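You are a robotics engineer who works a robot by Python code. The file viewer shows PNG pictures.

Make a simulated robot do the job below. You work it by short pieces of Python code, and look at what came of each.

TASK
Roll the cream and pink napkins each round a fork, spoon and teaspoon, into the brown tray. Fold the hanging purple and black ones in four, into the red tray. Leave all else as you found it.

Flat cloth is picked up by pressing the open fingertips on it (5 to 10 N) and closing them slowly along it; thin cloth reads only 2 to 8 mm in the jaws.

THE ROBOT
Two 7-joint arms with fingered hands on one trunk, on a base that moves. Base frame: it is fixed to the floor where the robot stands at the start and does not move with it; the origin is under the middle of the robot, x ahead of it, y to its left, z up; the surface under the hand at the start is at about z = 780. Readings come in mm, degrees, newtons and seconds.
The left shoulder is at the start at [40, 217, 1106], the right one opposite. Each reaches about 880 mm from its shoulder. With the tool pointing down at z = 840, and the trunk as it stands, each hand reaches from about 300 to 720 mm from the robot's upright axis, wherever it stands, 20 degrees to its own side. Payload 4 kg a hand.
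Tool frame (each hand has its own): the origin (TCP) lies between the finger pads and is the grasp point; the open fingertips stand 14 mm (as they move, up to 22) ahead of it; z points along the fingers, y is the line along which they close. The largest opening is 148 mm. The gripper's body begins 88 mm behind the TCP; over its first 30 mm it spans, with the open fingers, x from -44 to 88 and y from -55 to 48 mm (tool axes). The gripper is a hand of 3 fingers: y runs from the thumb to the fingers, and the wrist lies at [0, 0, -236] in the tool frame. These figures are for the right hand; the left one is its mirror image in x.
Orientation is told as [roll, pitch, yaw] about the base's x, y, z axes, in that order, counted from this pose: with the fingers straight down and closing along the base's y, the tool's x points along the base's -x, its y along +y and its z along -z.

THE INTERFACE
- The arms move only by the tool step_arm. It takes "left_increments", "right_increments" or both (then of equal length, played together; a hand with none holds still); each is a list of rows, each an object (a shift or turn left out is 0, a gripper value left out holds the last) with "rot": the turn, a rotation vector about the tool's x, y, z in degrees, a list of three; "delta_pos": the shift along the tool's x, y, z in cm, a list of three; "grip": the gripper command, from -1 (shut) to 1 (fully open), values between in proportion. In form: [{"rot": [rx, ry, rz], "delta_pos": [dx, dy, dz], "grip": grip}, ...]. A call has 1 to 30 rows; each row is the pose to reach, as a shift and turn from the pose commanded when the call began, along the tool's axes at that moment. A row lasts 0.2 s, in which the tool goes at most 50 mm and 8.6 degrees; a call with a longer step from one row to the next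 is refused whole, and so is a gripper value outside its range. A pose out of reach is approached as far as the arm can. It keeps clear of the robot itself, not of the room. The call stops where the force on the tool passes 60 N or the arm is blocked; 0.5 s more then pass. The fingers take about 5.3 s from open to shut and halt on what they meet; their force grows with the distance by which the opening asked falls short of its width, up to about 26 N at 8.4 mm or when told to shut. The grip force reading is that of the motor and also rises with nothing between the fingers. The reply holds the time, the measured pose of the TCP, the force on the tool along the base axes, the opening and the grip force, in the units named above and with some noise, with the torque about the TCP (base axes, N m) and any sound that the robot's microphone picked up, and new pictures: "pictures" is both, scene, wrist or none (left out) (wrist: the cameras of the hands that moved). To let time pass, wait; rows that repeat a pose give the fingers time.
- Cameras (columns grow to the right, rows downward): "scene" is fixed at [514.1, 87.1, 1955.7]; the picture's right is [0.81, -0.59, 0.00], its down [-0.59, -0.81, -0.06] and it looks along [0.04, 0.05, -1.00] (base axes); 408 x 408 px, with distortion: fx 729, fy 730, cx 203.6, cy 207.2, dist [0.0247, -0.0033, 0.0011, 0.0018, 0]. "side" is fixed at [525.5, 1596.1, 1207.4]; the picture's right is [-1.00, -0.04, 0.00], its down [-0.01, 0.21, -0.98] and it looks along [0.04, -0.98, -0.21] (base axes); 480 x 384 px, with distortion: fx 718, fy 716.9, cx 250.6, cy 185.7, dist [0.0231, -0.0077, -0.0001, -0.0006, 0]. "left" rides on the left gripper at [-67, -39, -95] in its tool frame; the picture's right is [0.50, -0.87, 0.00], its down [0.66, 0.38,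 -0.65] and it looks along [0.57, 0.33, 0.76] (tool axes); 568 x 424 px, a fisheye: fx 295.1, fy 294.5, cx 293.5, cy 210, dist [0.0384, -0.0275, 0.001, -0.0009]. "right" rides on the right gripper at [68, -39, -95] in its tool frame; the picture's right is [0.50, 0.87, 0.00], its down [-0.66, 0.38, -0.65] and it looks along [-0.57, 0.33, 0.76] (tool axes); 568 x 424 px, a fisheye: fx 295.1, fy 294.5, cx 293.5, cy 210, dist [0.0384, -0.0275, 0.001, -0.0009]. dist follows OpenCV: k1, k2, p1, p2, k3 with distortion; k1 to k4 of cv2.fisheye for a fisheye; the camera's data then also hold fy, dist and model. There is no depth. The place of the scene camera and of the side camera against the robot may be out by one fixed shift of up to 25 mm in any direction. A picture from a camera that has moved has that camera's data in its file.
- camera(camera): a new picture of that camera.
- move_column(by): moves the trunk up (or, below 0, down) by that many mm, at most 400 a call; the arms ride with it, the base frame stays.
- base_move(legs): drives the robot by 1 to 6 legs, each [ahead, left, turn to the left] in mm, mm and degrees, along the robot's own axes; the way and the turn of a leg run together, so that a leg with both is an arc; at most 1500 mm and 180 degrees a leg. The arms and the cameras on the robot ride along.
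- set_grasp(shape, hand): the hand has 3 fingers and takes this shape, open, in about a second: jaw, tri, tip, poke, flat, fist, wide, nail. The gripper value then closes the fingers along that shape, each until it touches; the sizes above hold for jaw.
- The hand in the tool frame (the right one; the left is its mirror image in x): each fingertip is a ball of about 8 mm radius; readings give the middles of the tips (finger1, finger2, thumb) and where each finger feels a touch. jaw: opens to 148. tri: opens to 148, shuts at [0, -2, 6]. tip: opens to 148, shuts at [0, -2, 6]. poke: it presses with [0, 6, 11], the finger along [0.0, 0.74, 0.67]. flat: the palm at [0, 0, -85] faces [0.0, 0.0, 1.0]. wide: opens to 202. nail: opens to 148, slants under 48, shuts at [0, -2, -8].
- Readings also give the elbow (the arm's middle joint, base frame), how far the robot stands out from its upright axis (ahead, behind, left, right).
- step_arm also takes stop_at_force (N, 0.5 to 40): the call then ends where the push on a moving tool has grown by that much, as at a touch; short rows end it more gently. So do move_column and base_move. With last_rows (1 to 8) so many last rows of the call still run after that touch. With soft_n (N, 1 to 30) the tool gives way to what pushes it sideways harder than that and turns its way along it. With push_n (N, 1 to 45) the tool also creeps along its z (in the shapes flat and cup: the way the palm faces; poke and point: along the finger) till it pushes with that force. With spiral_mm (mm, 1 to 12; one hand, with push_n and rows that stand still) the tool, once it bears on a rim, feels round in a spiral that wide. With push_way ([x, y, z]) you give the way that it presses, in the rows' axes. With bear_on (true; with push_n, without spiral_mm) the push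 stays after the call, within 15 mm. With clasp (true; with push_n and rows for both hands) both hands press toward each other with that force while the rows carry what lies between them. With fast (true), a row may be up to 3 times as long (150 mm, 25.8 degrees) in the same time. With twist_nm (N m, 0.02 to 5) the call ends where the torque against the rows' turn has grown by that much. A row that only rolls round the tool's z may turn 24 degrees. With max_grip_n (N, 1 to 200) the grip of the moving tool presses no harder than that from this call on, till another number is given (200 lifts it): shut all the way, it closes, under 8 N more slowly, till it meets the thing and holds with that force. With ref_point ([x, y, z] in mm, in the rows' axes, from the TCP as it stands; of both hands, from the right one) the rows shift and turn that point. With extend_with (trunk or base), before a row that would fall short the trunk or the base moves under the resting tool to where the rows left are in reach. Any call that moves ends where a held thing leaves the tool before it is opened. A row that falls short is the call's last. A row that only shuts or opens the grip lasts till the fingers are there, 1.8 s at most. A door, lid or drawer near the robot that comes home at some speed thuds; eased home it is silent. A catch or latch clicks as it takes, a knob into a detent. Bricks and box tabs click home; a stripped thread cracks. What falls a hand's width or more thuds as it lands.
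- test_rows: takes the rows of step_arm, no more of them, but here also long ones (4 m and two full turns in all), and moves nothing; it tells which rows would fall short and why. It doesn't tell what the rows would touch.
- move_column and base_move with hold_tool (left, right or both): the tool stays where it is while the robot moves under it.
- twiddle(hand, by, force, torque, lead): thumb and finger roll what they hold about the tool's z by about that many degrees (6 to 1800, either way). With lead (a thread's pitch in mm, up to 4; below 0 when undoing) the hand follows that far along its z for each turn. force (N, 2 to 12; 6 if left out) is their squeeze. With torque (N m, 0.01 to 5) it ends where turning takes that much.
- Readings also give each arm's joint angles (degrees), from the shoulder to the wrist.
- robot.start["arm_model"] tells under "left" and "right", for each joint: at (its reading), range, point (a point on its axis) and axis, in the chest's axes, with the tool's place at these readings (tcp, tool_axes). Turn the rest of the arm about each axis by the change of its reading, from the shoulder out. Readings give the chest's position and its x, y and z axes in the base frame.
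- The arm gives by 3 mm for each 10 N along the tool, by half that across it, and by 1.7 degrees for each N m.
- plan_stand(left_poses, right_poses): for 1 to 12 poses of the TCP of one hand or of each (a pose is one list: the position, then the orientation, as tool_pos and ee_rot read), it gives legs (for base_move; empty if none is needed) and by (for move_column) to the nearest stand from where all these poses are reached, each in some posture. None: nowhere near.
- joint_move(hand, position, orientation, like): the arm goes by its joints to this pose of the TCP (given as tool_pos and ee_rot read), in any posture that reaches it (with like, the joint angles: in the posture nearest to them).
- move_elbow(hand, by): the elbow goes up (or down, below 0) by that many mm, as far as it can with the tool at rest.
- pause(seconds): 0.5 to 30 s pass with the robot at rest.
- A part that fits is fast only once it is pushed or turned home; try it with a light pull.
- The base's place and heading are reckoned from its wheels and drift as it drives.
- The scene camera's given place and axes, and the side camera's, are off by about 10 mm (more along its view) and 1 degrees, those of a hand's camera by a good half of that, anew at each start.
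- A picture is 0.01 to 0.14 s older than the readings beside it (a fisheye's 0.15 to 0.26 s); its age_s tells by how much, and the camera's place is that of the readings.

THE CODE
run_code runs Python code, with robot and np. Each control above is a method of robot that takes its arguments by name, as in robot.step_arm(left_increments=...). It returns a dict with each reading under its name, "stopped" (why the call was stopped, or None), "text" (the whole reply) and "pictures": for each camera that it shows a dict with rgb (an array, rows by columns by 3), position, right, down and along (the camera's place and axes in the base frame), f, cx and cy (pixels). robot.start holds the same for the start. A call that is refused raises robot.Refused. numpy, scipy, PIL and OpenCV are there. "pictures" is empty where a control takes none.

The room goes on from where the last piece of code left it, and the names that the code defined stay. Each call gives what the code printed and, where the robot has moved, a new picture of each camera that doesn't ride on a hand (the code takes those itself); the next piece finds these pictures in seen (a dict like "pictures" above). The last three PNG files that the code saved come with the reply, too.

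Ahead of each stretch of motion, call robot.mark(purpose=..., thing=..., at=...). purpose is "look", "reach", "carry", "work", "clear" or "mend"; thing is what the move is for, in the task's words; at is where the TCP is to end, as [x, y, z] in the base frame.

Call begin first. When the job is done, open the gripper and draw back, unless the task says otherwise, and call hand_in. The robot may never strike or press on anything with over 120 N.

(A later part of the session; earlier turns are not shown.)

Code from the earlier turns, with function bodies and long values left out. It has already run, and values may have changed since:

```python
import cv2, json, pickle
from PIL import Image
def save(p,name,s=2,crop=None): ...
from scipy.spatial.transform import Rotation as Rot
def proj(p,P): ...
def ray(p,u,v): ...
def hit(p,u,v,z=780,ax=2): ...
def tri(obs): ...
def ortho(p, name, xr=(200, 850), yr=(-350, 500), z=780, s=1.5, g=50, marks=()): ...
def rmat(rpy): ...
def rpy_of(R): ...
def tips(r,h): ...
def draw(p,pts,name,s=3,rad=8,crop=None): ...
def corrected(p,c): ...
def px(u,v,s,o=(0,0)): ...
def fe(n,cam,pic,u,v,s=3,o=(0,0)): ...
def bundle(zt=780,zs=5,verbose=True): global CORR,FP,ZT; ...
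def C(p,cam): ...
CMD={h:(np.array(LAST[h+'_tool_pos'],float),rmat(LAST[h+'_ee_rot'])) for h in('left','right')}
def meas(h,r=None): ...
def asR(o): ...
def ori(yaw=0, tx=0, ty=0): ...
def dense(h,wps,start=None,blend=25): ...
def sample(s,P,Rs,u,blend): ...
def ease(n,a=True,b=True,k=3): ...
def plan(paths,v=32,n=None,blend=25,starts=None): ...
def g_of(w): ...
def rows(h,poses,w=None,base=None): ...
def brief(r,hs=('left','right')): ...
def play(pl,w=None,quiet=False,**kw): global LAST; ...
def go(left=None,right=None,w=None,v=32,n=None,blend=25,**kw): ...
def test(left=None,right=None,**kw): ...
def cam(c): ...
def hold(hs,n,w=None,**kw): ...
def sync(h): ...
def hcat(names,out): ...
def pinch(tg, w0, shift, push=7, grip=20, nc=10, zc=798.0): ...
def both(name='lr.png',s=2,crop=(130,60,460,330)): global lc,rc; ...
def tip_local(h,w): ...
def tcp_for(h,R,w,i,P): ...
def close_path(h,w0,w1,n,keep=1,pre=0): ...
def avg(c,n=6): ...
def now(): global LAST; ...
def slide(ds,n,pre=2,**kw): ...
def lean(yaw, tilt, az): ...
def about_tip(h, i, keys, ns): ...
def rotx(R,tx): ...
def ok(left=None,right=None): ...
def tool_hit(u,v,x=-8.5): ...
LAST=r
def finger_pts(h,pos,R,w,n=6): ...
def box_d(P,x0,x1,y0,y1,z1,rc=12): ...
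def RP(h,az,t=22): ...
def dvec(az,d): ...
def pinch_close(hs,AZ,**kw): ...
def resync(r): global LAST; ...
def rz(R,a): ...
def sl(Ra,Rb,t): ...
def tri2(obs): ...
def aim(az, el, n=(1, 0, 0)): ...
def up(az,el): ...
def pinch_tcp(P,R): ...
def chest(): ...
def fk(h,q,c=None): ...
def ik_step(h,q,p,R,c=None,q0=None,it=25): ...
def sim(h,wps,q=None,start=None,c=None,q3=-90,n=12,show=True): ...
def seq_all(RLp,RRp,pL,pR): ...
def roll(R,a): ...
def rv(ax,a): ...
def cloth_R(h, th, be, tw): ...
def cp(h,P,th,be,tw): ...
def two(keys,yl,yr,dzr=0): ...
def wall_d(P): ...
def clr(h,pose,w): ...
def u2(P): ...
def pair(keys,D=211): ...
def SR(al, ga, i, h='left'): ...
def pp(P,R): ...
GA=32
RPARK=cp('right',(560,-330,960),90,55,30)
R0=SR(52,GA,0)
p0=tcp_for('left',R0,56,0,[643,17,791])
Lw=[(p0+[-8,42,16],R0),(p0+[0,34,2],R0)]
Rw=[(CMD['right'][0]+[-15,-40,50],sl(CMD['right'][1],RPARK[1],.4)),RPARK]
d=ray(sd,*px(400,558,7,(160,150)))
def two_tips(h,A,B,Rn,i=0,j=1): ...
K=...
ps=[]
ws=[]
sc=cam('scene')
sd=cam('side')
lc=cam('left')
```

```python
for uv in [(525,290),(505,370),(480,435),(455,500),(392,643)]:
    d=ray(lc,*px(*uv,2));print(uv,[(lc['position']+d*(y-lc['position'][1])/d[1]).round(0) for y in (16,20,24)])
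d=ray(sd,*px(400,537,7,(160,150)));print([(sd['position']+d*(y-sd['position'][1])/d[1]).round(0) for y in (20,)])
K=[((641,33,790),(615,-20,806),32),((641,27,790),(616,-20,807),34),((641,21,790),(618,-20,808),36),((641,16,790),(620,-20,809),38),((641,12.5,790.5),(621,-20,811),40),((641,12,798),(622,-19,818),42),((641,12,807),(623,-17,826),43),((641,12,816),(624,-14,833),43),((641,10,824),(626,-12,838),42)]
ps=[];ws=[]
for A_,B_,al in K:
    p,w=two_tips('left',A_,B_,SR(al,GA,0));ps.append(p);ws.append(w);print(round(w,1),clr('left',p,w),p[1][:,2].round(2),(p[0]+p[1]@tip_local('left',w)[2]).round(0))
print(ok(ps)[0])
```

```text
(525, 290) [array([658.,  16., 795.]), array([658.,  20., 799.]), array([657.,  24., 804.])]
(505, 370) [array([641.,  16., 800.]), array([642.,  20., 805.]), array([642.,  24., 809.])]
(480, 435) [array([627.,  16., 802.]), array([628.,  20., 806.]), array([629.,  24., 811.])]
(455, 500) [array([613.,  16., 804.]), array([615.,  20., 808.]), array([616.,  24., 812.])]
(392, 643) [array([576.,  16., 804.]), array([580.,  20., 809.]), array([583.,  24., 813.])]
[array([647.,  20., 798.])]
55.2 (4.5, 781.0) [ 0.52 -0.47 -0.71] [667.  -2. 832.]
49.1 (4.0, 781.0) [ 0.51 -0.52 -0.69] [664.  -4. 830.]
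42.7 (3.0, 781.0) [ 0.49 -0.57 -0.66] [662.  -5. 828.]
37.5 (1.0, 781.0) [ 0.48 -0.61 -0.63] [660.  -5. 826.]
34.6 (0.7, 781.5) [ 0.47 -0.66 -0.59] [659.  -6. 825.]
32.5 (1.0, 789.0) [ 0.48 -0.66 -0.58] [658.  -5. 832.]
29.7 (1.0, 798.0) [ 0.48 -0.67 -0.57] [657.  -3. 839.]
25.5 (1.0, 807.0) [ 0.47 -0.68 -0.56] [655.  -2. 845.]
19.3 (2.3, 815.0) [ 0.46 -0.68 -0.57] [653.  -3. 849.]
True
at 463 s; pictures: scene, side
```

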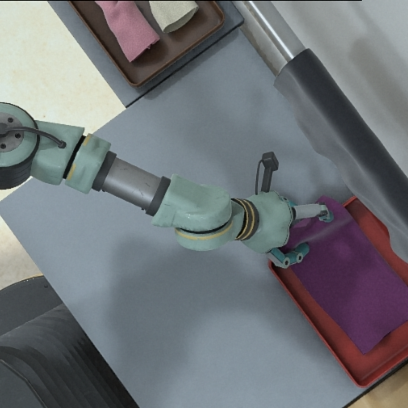

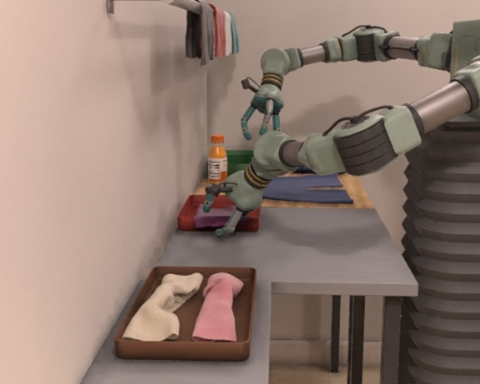

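```python
K=[((640,33,790),(614,-20,806),32,34),((639,27,790),(615,-20,806),34,36),((638,21,790),(616,-20,807),36,38),((637,16,790),(616,-20,808),38,40),((636,11.5,790.5),(616,-20,810),40,41),((636,11,792),(616,-20,811),41,41),((636,11.5,798),(617,-20,817),42,40),((636,12,805),(618,-19,824),43,38),((636,12,811),(619,-18,830),43,36)]
ps=[];ws=[]
for A_,B_,al,ga in K:
    p,w=two_tips('left',A_,B_,SR(al,ga,0));ps.append(p);ws.append(w);print(round(w,1),clr('left',p,w),p[1][:,2].round(2),(p[0]+p[1]@tip_local('left',w)[2]).round(0))
o=ok(ps);print(o[0])
robot.mark(purpose='reach',thing='purple napkin',at=[float(v) for v in ps[-1][0]])
r=play({'left':ps},{'left':ws})
print(tips(LAST,'left'))
sd=cam('side'); save(sd,'c.png',7,(160,150,290,245))
lc=cam('left');save(lc,'a.png',2)
```

```text
55.2 (4.4, 781.0) [ 0.54 -0.48 -0.69] [665.  -2. 834.]
48.3 (3.9, 781.0) [ 0.56 -0.51 -0.65] [661.  -2. 831.]
41.8 (3.3, 781.0) [ 0.57 -0.56 -0.6 ] [657.  -3. 829.]
37.0 (2.6, 781.0) [ 0.57 -0.61 -0.55] [653.  -3. 828.]
33.2 (0.5, 781.5) [ 0.56 -0.66 -0.49] [651.  -3. 827.]
32.5 (0.0, 783.0) [ 0.57 -0.66 -0.49] [650.  -4. 828.]
32.4 (0.5, 789.0) [ 0.57 -0.65 -0.5 ] [651.  -3. 834.]
31.4 (1.0, 796.0) [ 0.56 -0.64 -0.52] [652.  -2. 840.]
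30.1 (1.0, 802.0) [ 0.54 -0.65 -0.54] [652.  -2. 844.]
True
t 465.5 stopped: None
  left [632.6, 1.4, 830.5] [-51.6, 28.9, 60.9] F [1.3, 1.1, 1.2] w 29.9 gf 0.1
  | left joints allow a turn about the tool's z of: [270.0, -200.0]
[[636.00212198  12.63192417 810.09878814]
 [618.64319151 -18.42819831 829.65144331]
 [652.91950909  -2.13152224 843.22540377]]
at 466 s; pictures: scene, side, c.png, a.png
```

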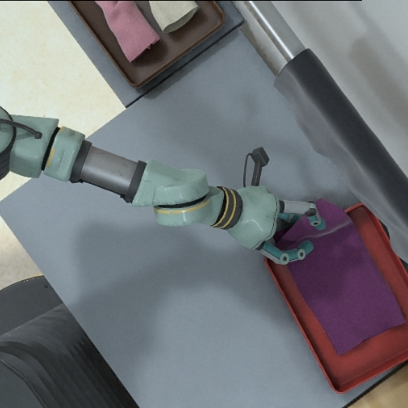

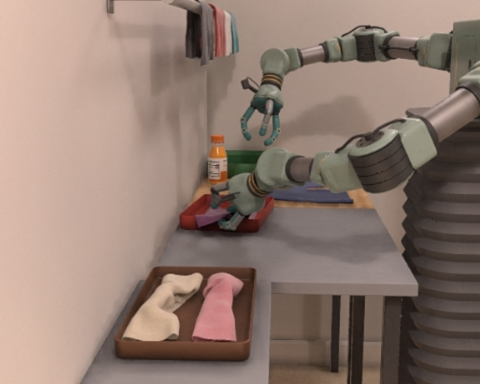

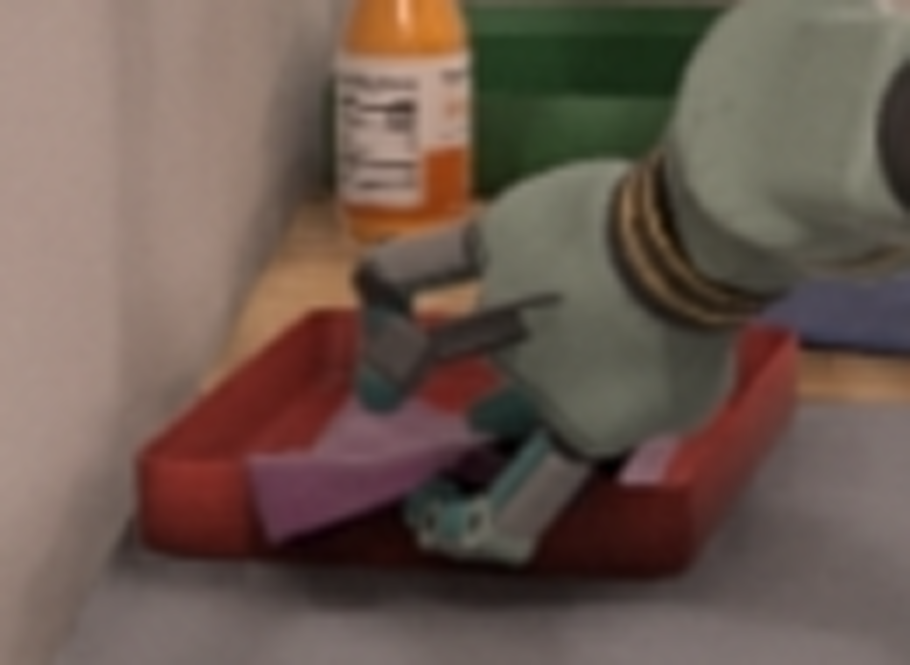

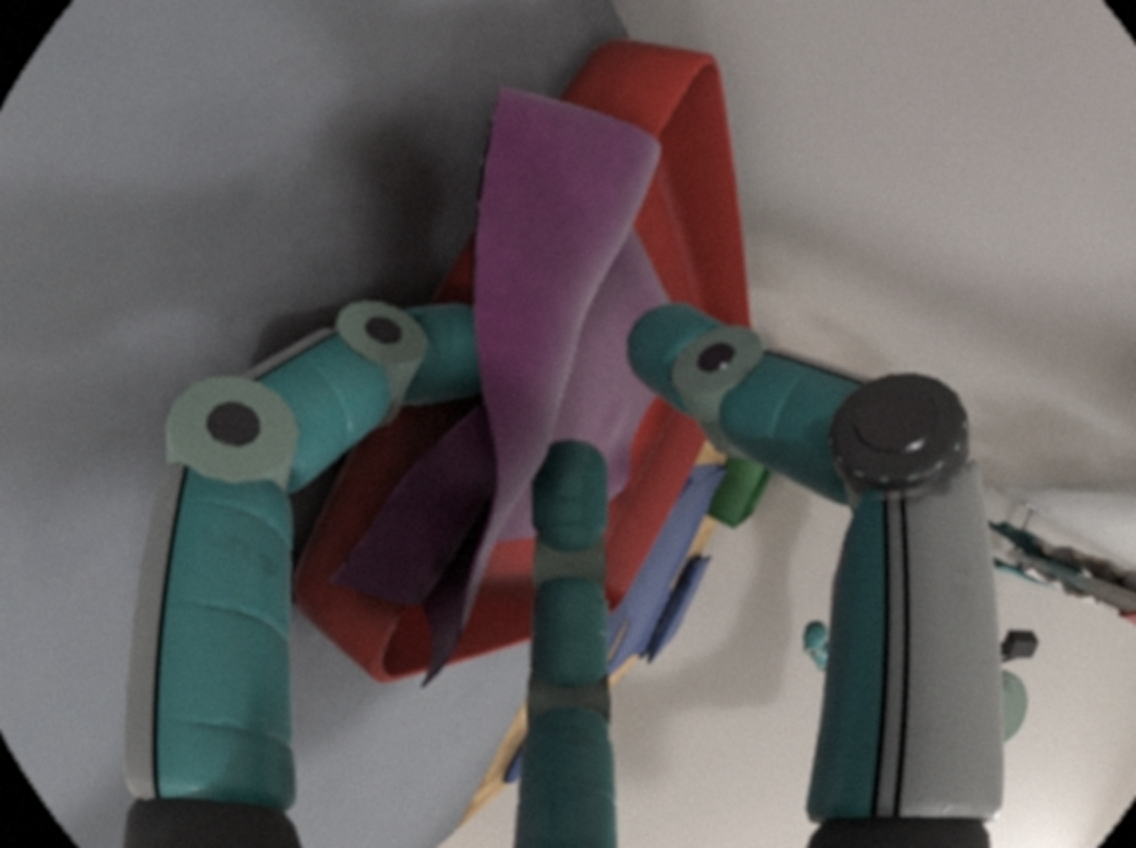

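```python
sc=cam('scene'); ortho(sc,'b.png',(490,760),(-280,70),816,3,g=20)
save(lc,'a.png',5,(140,90,350,350))
rc=cam('right');save(rc,'c.png',2)
print(LAST['text'][:700])
```

```text
clock: 465.5
left_tool_pos: [632.6, 1.4, 830.5]
left_ee_rot: [-51.6, 28.9, 60.9]
left_ft_force: [1.3, 1.1, 1.2]
left_wrist_torque: [0.02, 0.21, -0.26]
left_width: 29.9
left_grip_force: 0.1
left_shape: jaw
left_fingertips: [[-19.9, 11.2, 5.7], [20.7, 11.3, 5.7], [0.2, -23.4, 6.3]]
left_joint angles: [58.6, 28.9, -80.3, 85.8, -137.0, 29.6, 42.4]
left_elbow: [328.0, 367.0, 1013.0]
right_tool_pos: [559.5, -332.7, 962.3]
right_ee_rot: [-32.3, 17.4, -172.2]
right_ft_force: [2.7, 0.6, -1.0]
right_wrist_torque: [-0.04, 0.35, 0.23]
right_width: 44.2
right_grip_force: 0.1
right_shape: jaw
right_fingertips: [[26.0, 14.8, 7.0], [-26.7, 15.0, 6.0], [-0.3, -29.9, 4.9]]
right_joint angles: [99.9, 60.4, -11
at 466 s; pictures: b.png, a.png, c.png
```

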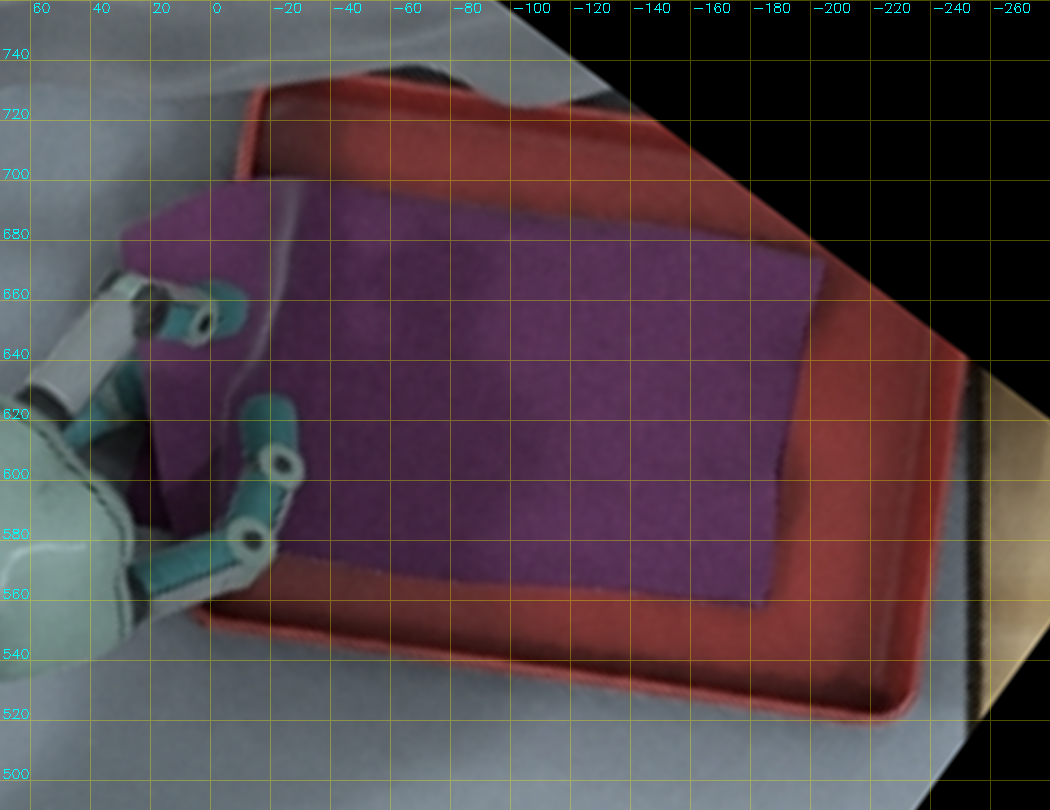

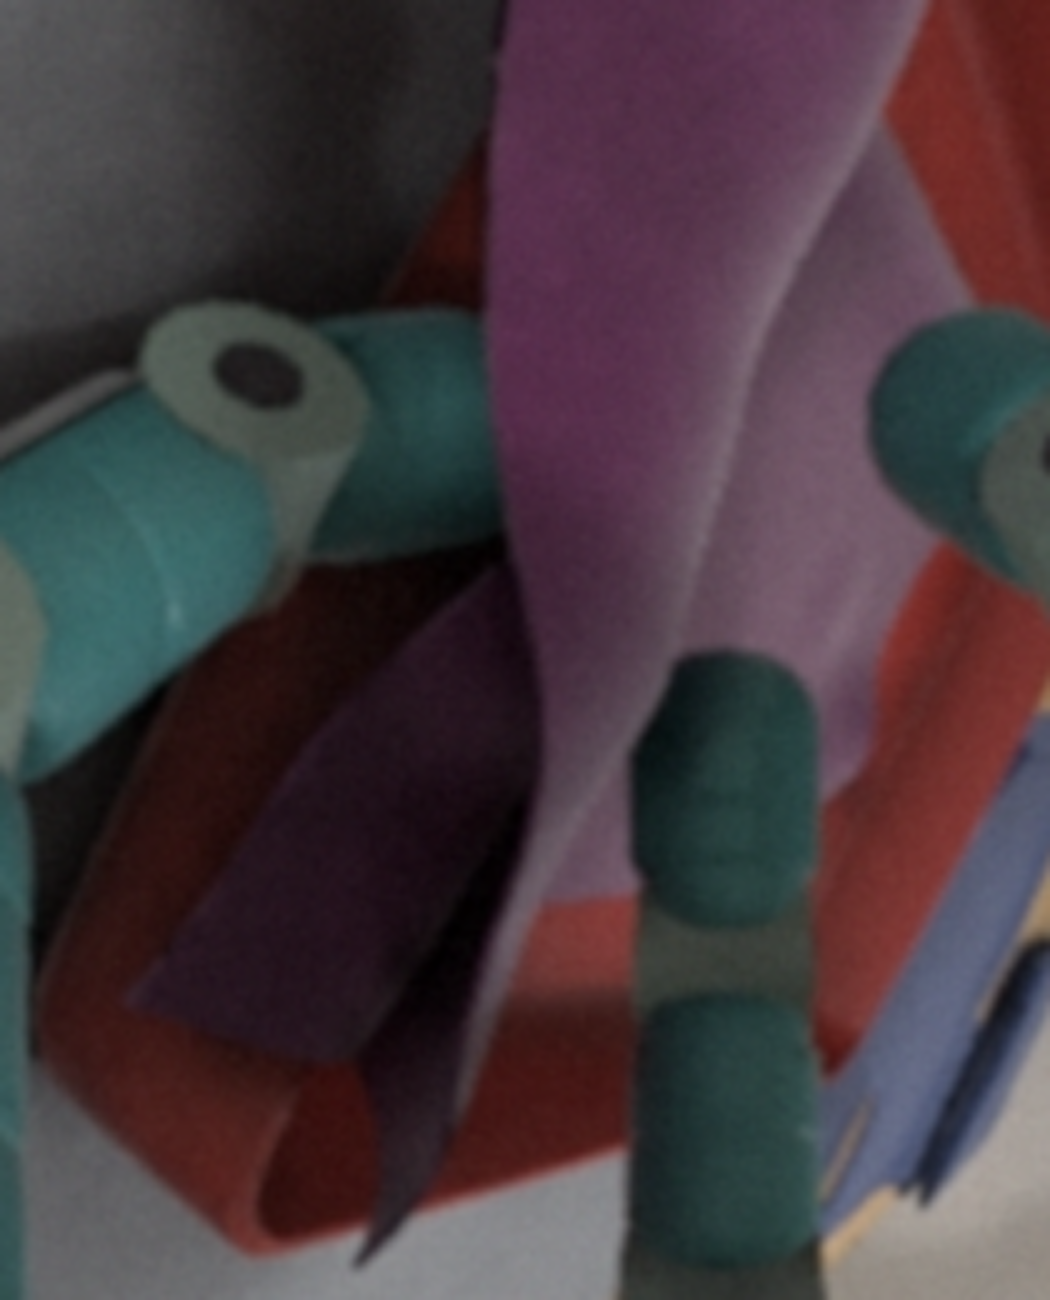

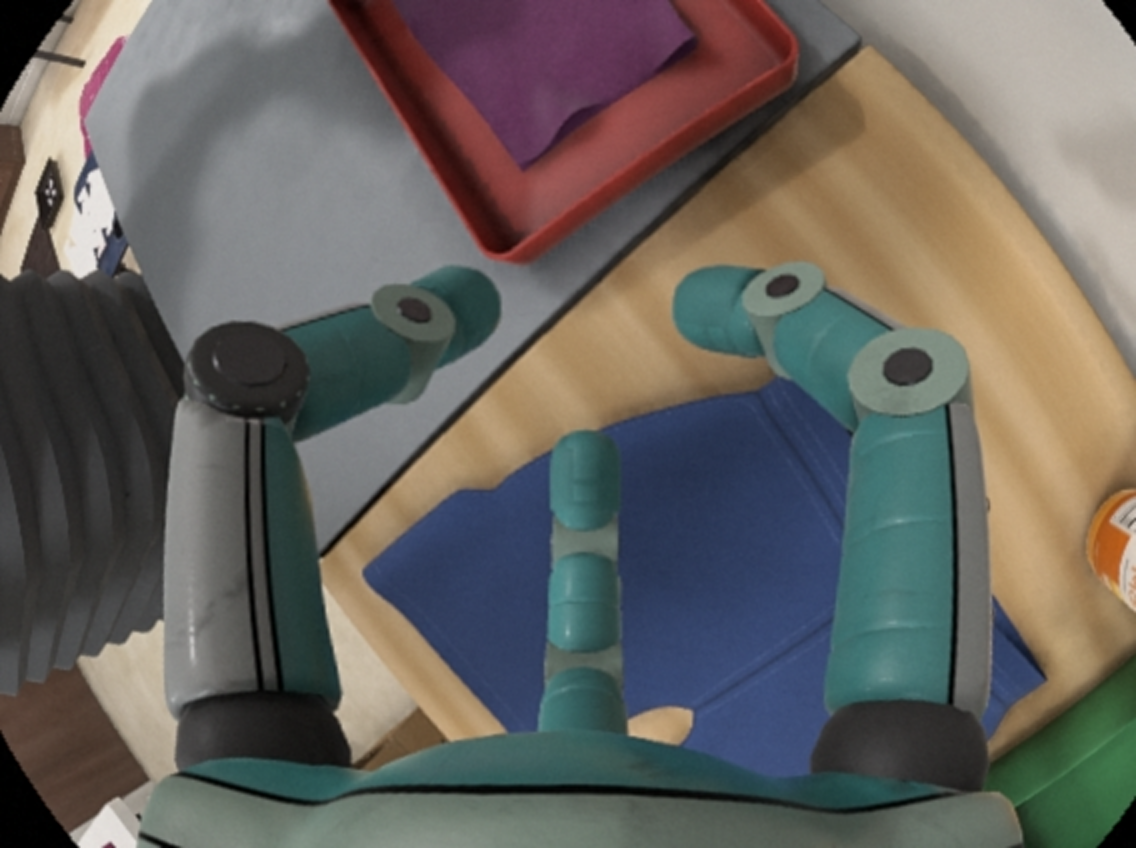

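```python
for uv in [(500,570),(410,650),(310,750),(130,1000),(497,450),(540,750),(355,1268),(360,1060)]:
    d=ray(lc,*px(*uv,5,(140,90)));print(uv,[(lc['position']+d*(y-lc['position'][1])/d[1]).round(0).tolist() for y in (4,10,16,22,28)])
print(lc['position'])
save(sd,'c.png',14,(190,200,265,240))
save(sc,'b.png',10,(255,195,335,275))
```

```text
(500, 570) [[626.0, 4.0, 813.0], [627.0, 10.0, 817.0], [628.0, 16.0, 821.0], [629.0, 22.0, 824.0], [630.0, 28.0, 828.0]]
(410, 650) [[617.0, 4.0, 808.0], [618.0, 10.0, 812.0], [619.0, 16.0, 816.0], [621.0, 22.0, 820.0], [622.0, 28.0, 824.0]]
(310, 750) [[604.0, 4.0, 803.0], [606.0, 10.0, 807.0], [608.0, 16.0, 811.0], [610.0, 22.0, 815.0], [613.0, 28.0, 819.0]]
(130, 1000) [[572.0, 4.0, 793.0], [576.0, 10.0, 798.0], [580.0, 16.0, 803.0], [584.0, 22.0, 807.0], [588.0, 28.0, 812.0]]
(497, 450) [[635.0, 4.0, 808.0], [636.0, 10.0, 812.0], [636.0, 16.0, 816.0], [636.0, 22.0, 820.0], [637.0, 28.0, 824.0]]
(540, 750) [[615.0, 4.0, 824.0], [616.0, 10.0, 827.0], [618.0, 16.0, 830.0], [619.0, 22.0, 833.0], [621.0, 28.0, 836.0]]
(355, 1268) [[564.0, 4.0, 827.0], [568.0, 10.0, 830.0], [573.0, 16.0, 832.0], [577.0, 22.0, 835.0], [582.0, 28.0, 838.0]]
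(360, 1060) [[582.0, 4.0, 819.0], [585.0, 10.0, 823.0], [589.0, 16.0, 826.0], [592.0, 22.0, 829.0], [596.0, 28.0, 832.0]]
[641.21478151 108.5148277  876.38531933]
at 466 s; pictures: c.png, b.png
```

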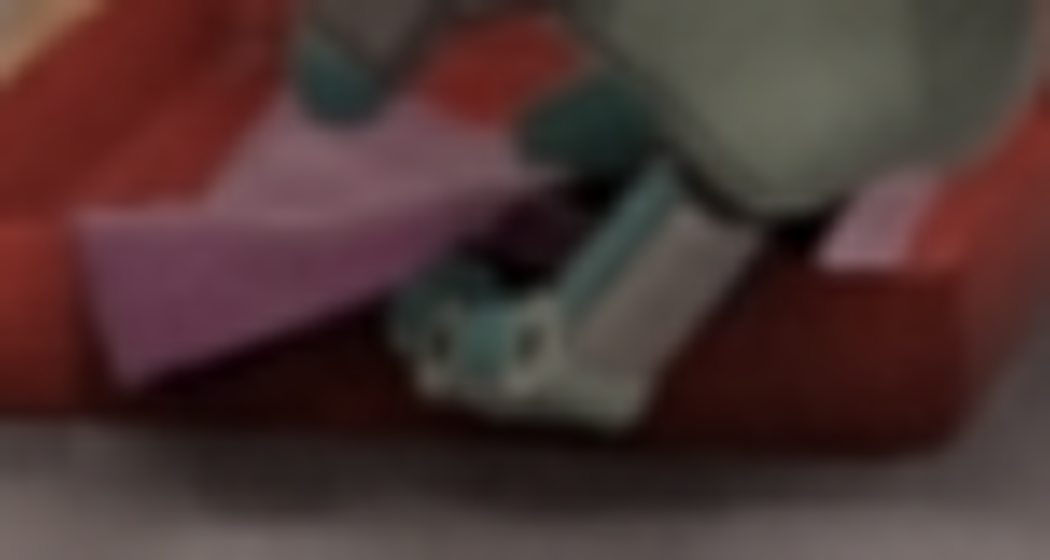

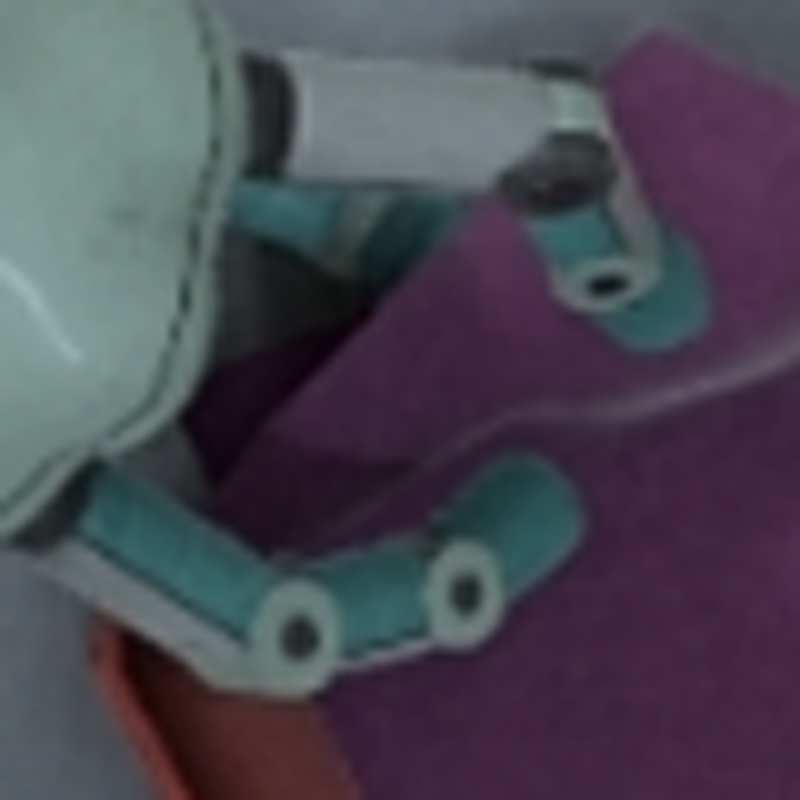

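```python
P=tips(LAST,'left')[0];Rn=CMD['left'][1]
ps,ws=about_tip('left',0,[(P,Rn,30),([636,12,820],SR(44,35,0),22),([636,10.5,825],SR(44,33,0),0)],[3,6])
print([clr('left',p,w) for p,w in zip(ps,ws)])
robot.mark(purpose='reach',thing='purple napkin',at=[float(v) for v in ps[-1][0]])
r=play({'left':ps+[ps[-1]]*2},{'left':ws+[0,0]},max_grip_n=26)
print(tips(LAST,'left'))
sd=cam('side'); save(sd,'c.png',7,(160,150,290,245))
lc=cam('left');save(lc,'a.png',4,(140,80,400,350))
```

```text
[(1.4, 804.4), (1.2, 807.7), (1.8, 811.0), (1.9, 811.8), (2.1, 812.7), (2.3, 813.5), (2.6, 814.3), (3.0, 815.2), (3.4, 816.0)]
t 467.8 stopped: None
  left [632.5, 8.6, 832.9] [-48.5, 24.3, 62.9] F [0.8, 0.7, 1.8] w 13.3 gf 26.2
  | left joints allow a turn about the tool's z of: [270.0, -190.0]
[[633.20004892  14.16777391 824.17132168]
 [630.89900644   3.35302259 834.54804358]
 [639.36485062   6.85017527 836.61913153]]
at 468 s; pictures: scene, side, c.png, a.png
```

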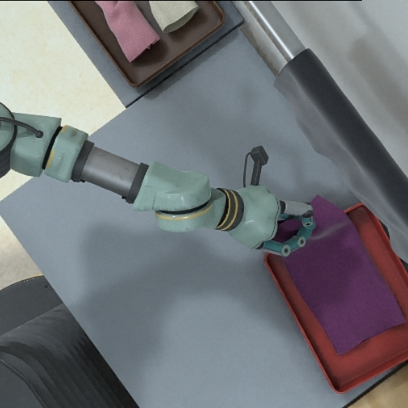

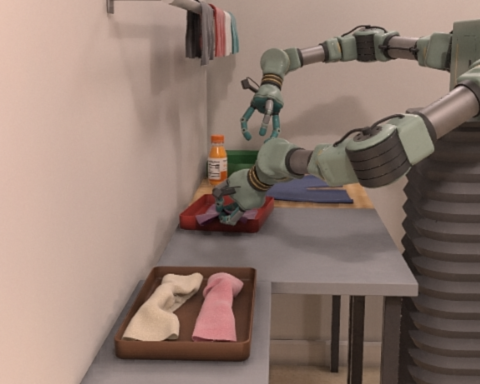

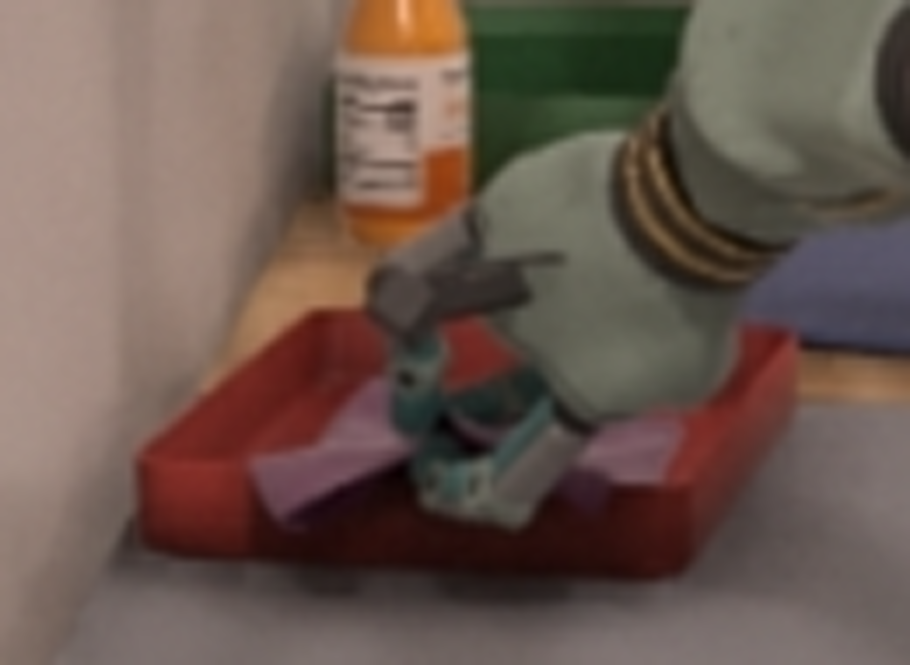

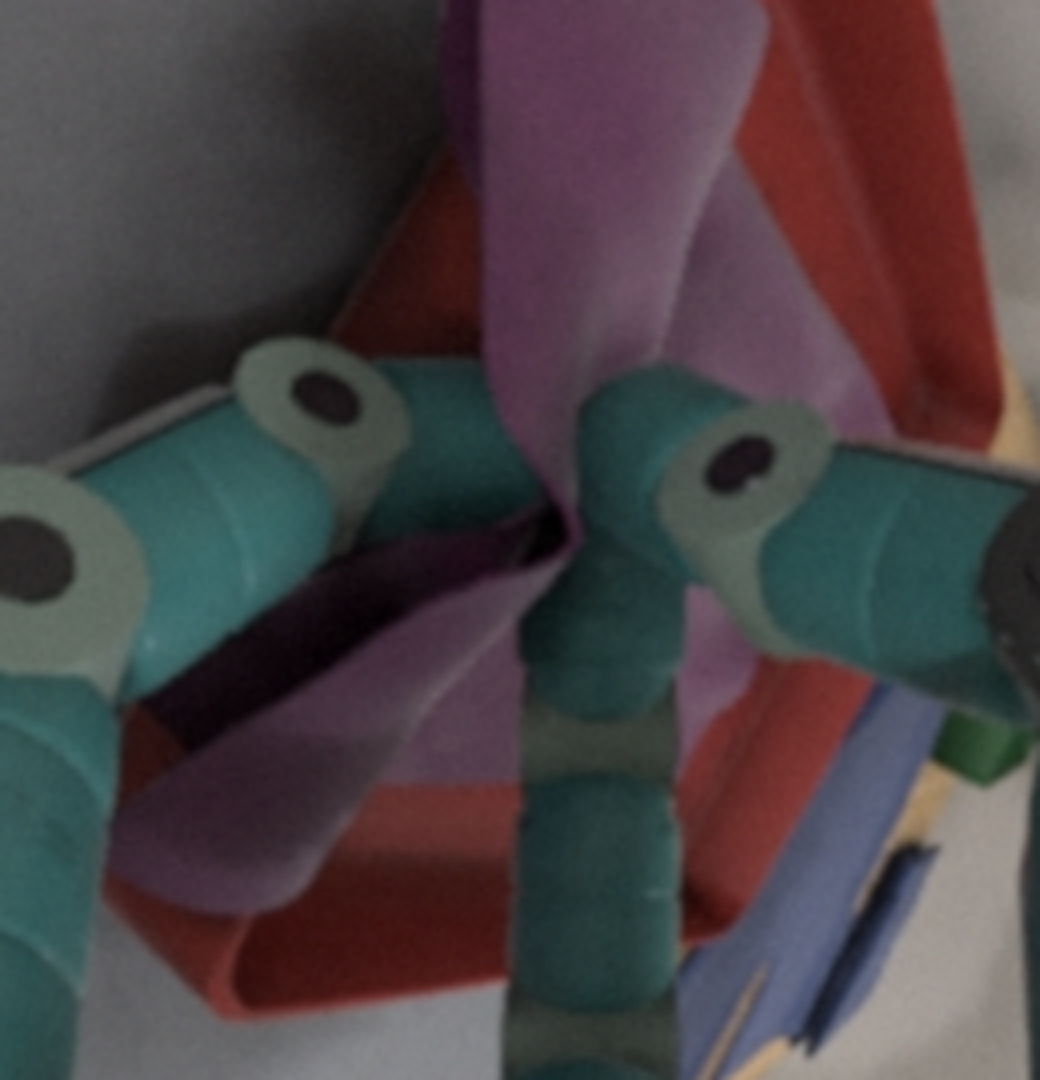

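```python
def FR(al,yaw,ga=32): return rv([0,0,1],yaw)@SR(al,ga,0)
K=[((634,-14,862),38,-1),((631,-48,884),30,-3),((627,-86,890),22,-6),((623,-124,876),14,-8),((620,-152,853),8,-10)]
W=[pp(P,FR(a,y)) for P,a,y in K];Wend=pp((617,-178,822),FR(2,-12))
o=ok(W+[Wend]);print(o, clr('left',Wend,36))
if o[0]:
    robot.mark(purpose='work',thing='purple napkin',at=[float(v) for v in W[-1][0]])
    r=go(W,v=18,blend=15)
    sc=cam('scene'); ortho(sc,'b.png',(490,760),(-280,70),800,3,g=20)
    sd=cam('side'); save(sd,'c.png',7,(160,150,290,245))
    lc=cam('left');rc=cam('right');Image.fromarray(np.hstack([cv2.resize(lc['rgb'],None,fx=1.4,fy=1.4),cv2.resize(rc['rgb'],None,fx=1.4,fy=1.4)])).save('a.png')
```

```text
(True, 'every row is in reach\nleft fingertips at the last pose, as now bent (base frame): [[618.0, -169.0, 823.0], [611.0, -182.0, 824.0], [621.0, -183.0, 827.0]]') (7.6, 800.8)
t 471.1 stopped: None
  left [618.0, -151.1, 856.8] [-31.9, -7.8, 54.7] F [1.3, 0.5, 2.0] w 13.3 gf 25.9
  | left joints allow a turn about the tool's z of: [220.0, -160.0]
at 471 s; pictures: scene, side, b.png, c.png, a.png
```

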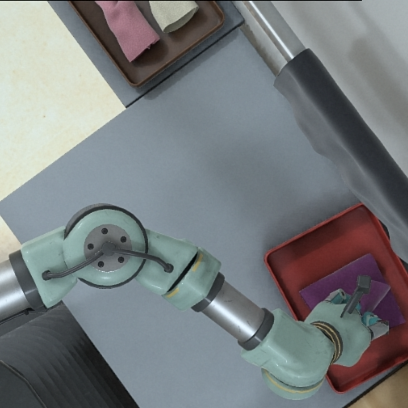

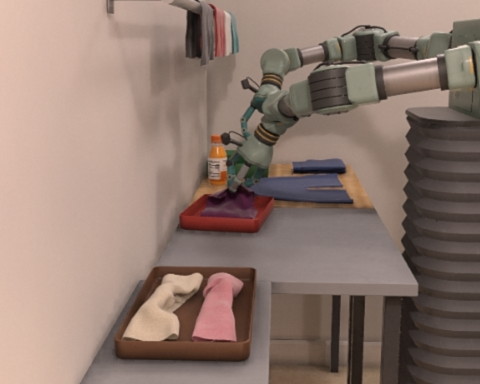

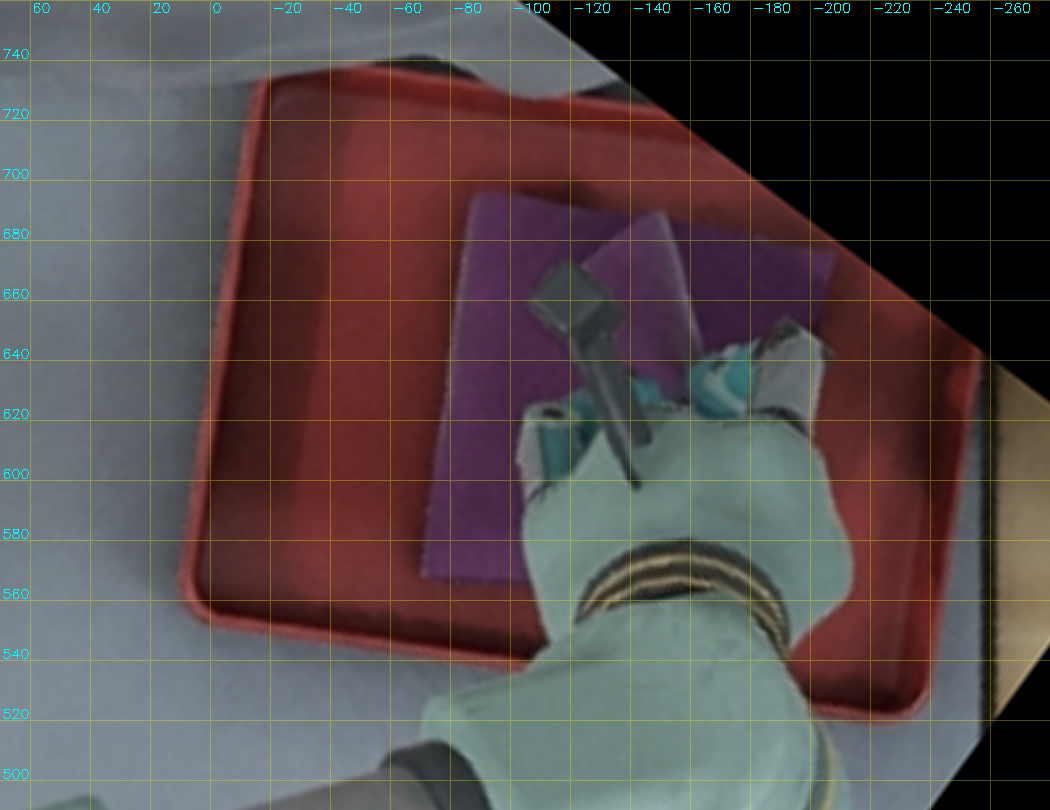

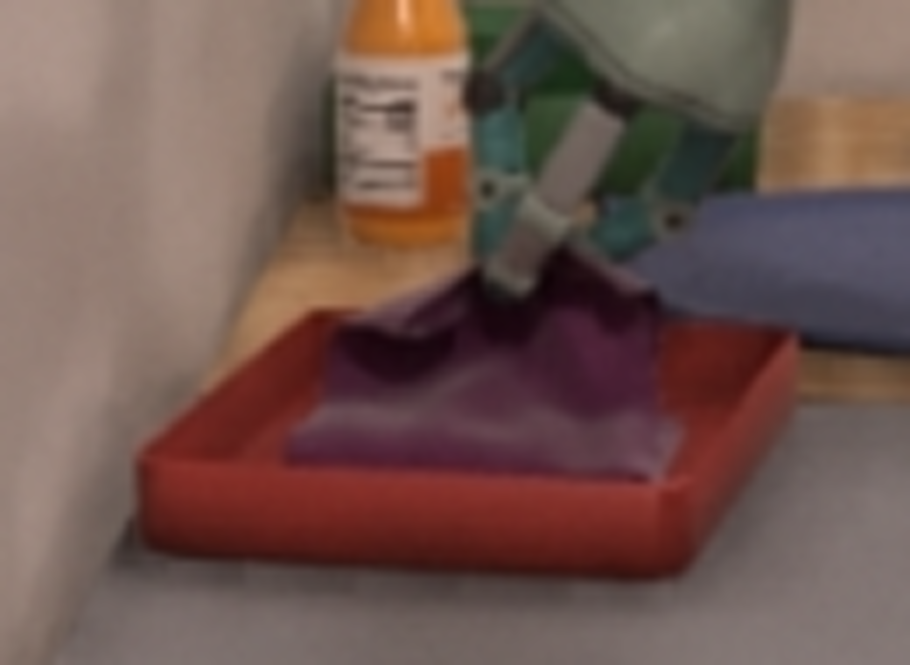

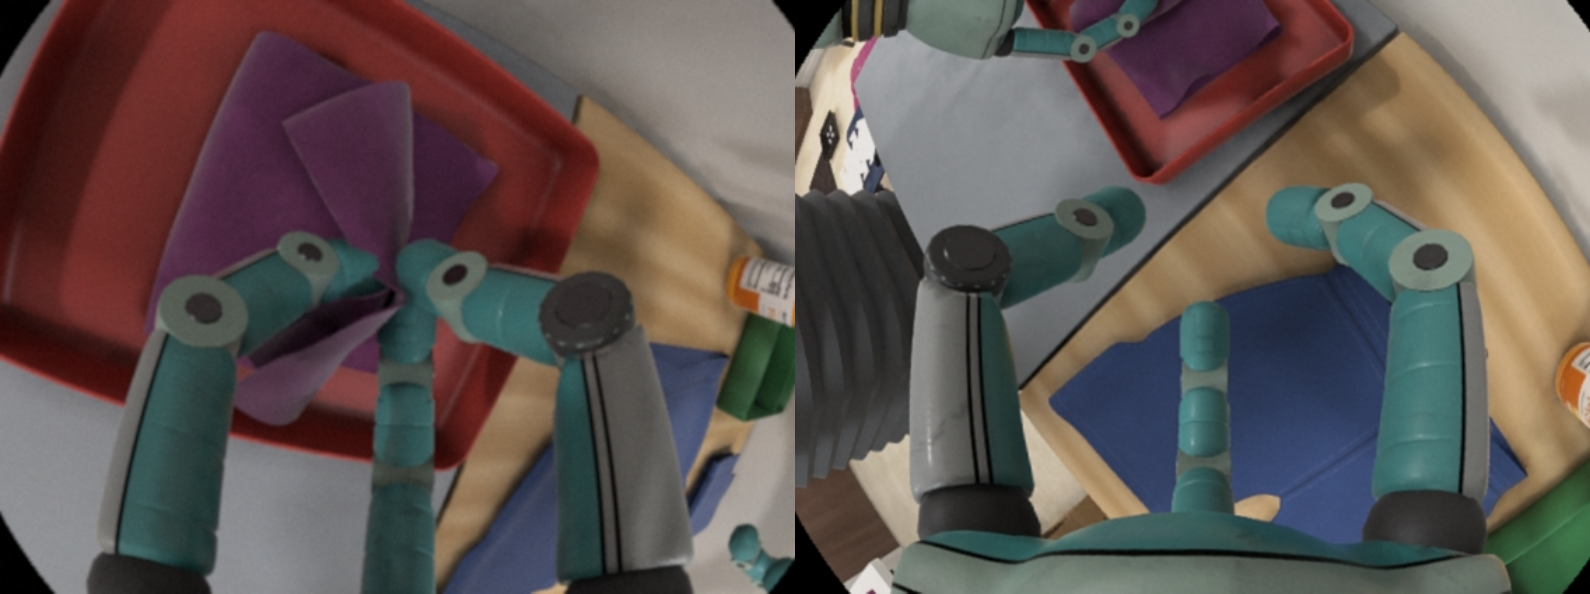

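```python
for al in (2,-4,-8,-12,-16):
    print(al,ok([pp((618,-168,843),FR(al/2+3,-11)),pp((617,-181,826),FR(al,-12))])[1][:150])
```

```text
2 every row is in reach
left fingertips at the last pose, as now bent (base frame): [[618.0, -172.0, 827.0], [611.0, -185.0, 828.0], [621.0, -186.0, 831
-4 every row is in reach
left fingertips at the last pose, as now bent (base frame): [[618.0, -172.0, 828.0], [611.0, -186.0, 827.0], [621.0, -187.0, 831
-8 every row is in reach
left fingertips at the last pose, as now bent (base frame): [[618.0, -172.0, 829.0], [611.0, -186.0, 827.0], [621.0, -187.0, 831
-12 every row is in reach
left fingertips at the last pose, as now bent (base frame): [[618.0, -172.0, 829.0], [611.0, -186.0, 827.0], [621.0, -187.0, 830
-16 left hand would fall short: row 2 (row 2: joint 2, 5 at its end (1 is at the shoulder); short by 6.0 mm and 3.0 degrees; the last pose is in reach wit
at 471 s; pictures: scene, side
```

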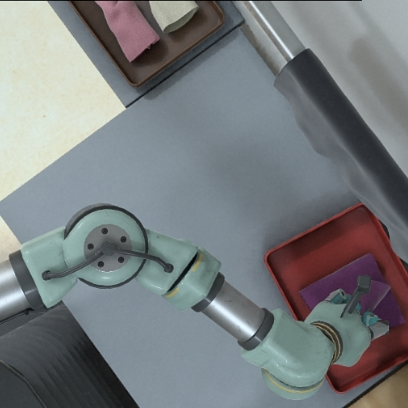

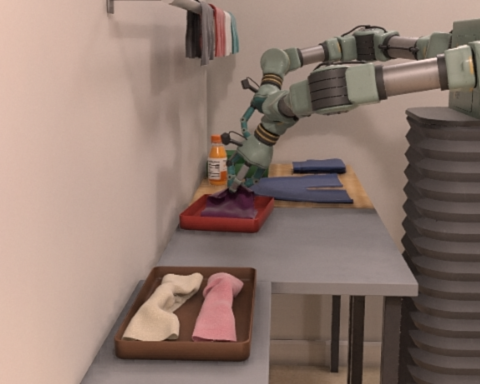

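```python
W=[pp((618,-165,843),FR(-3,-11)),pp((617,-175,830),FR(-10,-12))]
print(clr('left',W[-1],40))
robot.mark(purpose='work',thing='purple napkin',at=[float(v) for v in W[-1][0]])
r=go(W,v=14,blend=10)
lc0=cam('left')
robot.mark(purpose='clear',thing='purple napkin',at=[float(v) for v in W[-1][0]+[0,-2,4]])
p,Rn=CMD['left']
r=play({'left':[(p+[0,-.3*i,.6*i],Rn) for i in range(1,8)]},{'left':[10,16,22,28,34,40,42]})
sc=cam('scene'); ortho(sc,'b.png',(490,760),(-280,70),800,3,g=20)
sd=cam('side'); save(sd,'c.png',7,(160,150,290,245))
lc=cam('left');Image.fromarray(np.hstack([cv2.resize(lc0['rgb'],None,fx=1.4,fy=1.4),cv2.resize(lc['rgb'],None,fx=1.4,fy=1.4)])).save('a.png')
```

```text
(9.1, 805.2)
t 473.5 stopped: None
  left [614.6, -176.0, 833.5] [-23.6, -24.0, 50.3] F [1.2, 0.1, 1.6] w 13.0 gf 26.2
  | left joints allow a turn about the tool's z of: [190.0, -160.0]
t 476.8 stopped: None
  left [614.1, -177.8, 838.3] [-23.6, -24.0, 50.2] F [0.9, 0.7, 1.5] w 42.1 gf 0.0
  | left joints allow a turn about the tool's z of: [190.0, -160.0]
at 477 s; pictures: scene, side, b.png, c.png, a.png
```

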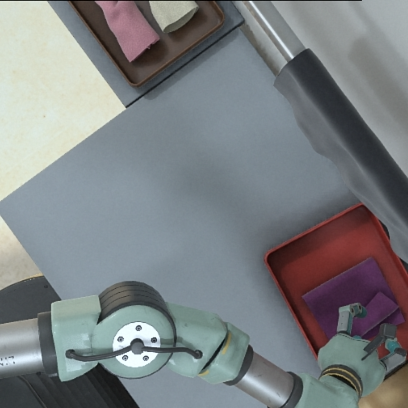

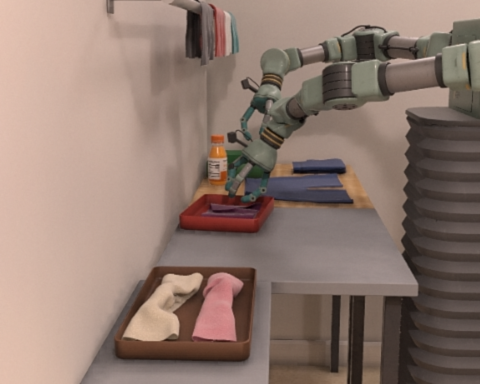

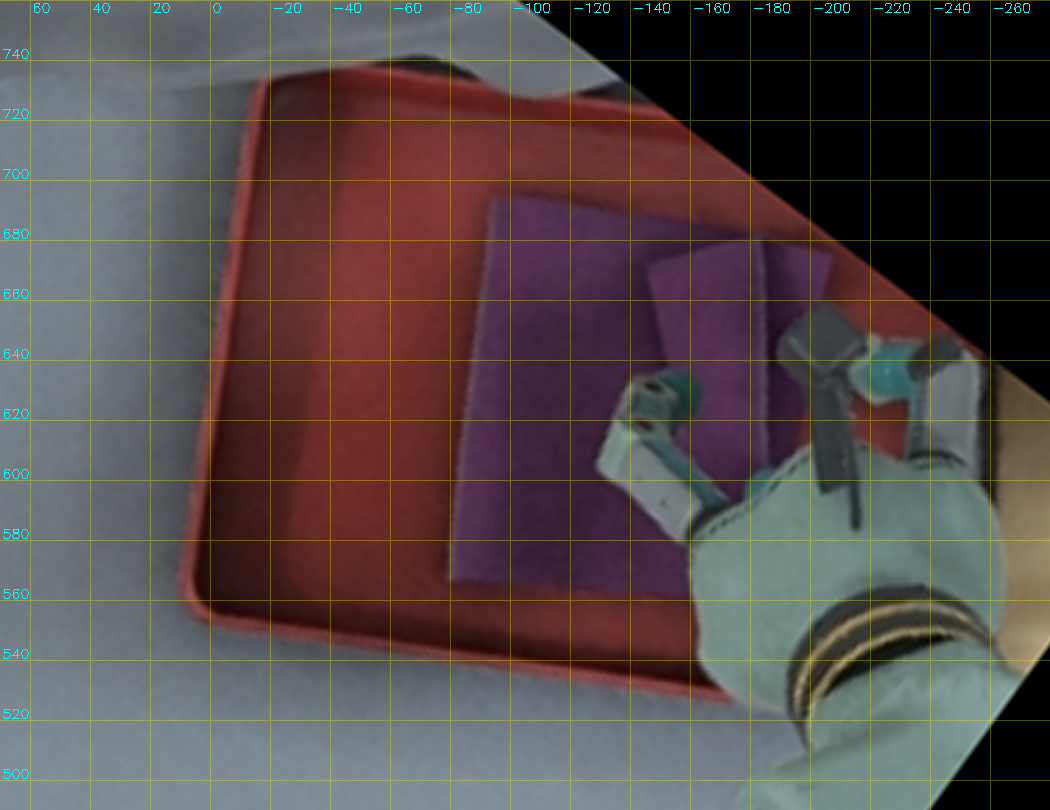

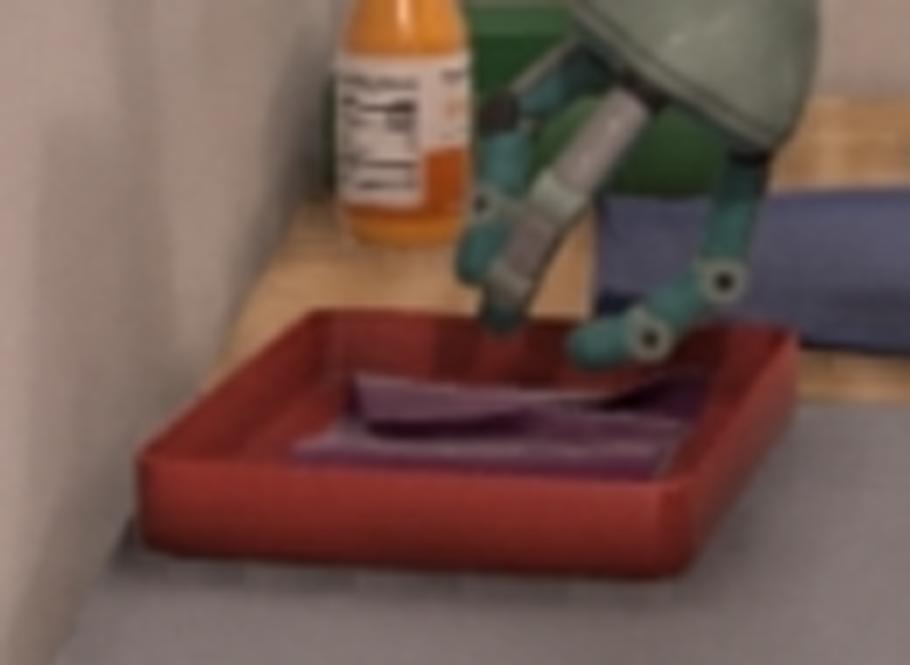

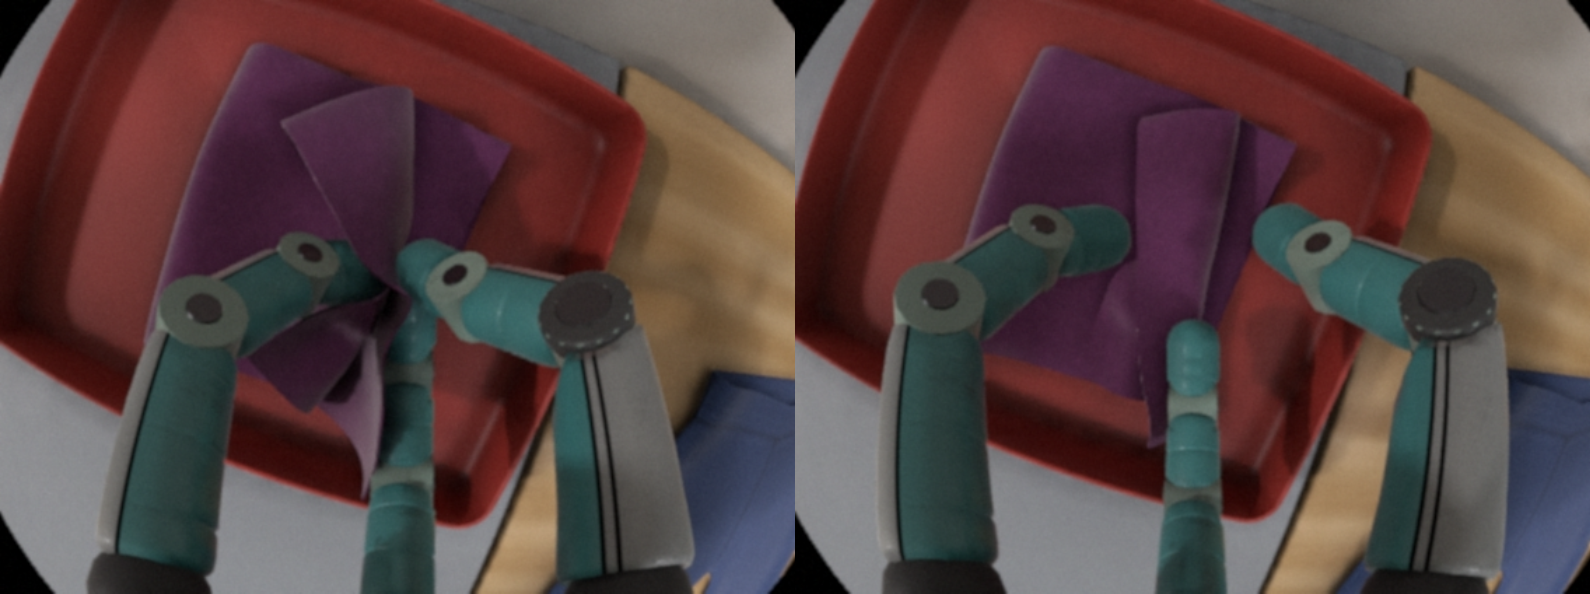

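```python
ortho(lc,'a.png',(520,720),(-240,-50),798,5,g=20)
rc=cam('right');save(rc,'b.png',5,(170,0,400,130))
save(sd,'c.png',14,(195,190,270,225))
print(tips(LAST,'left'),lc['position'])
```

```text
[[ 623.46820815 -150.6598893   837.74226591]
 [ 594.42297472 -185.06518501  818.15349254]
 [ 634.48866759 -198.26617166  844.05743444]] [ 627.07833356 -164.76077944  953.90943194]
at 477 s; pictures: a.png, b.png, c.png
```

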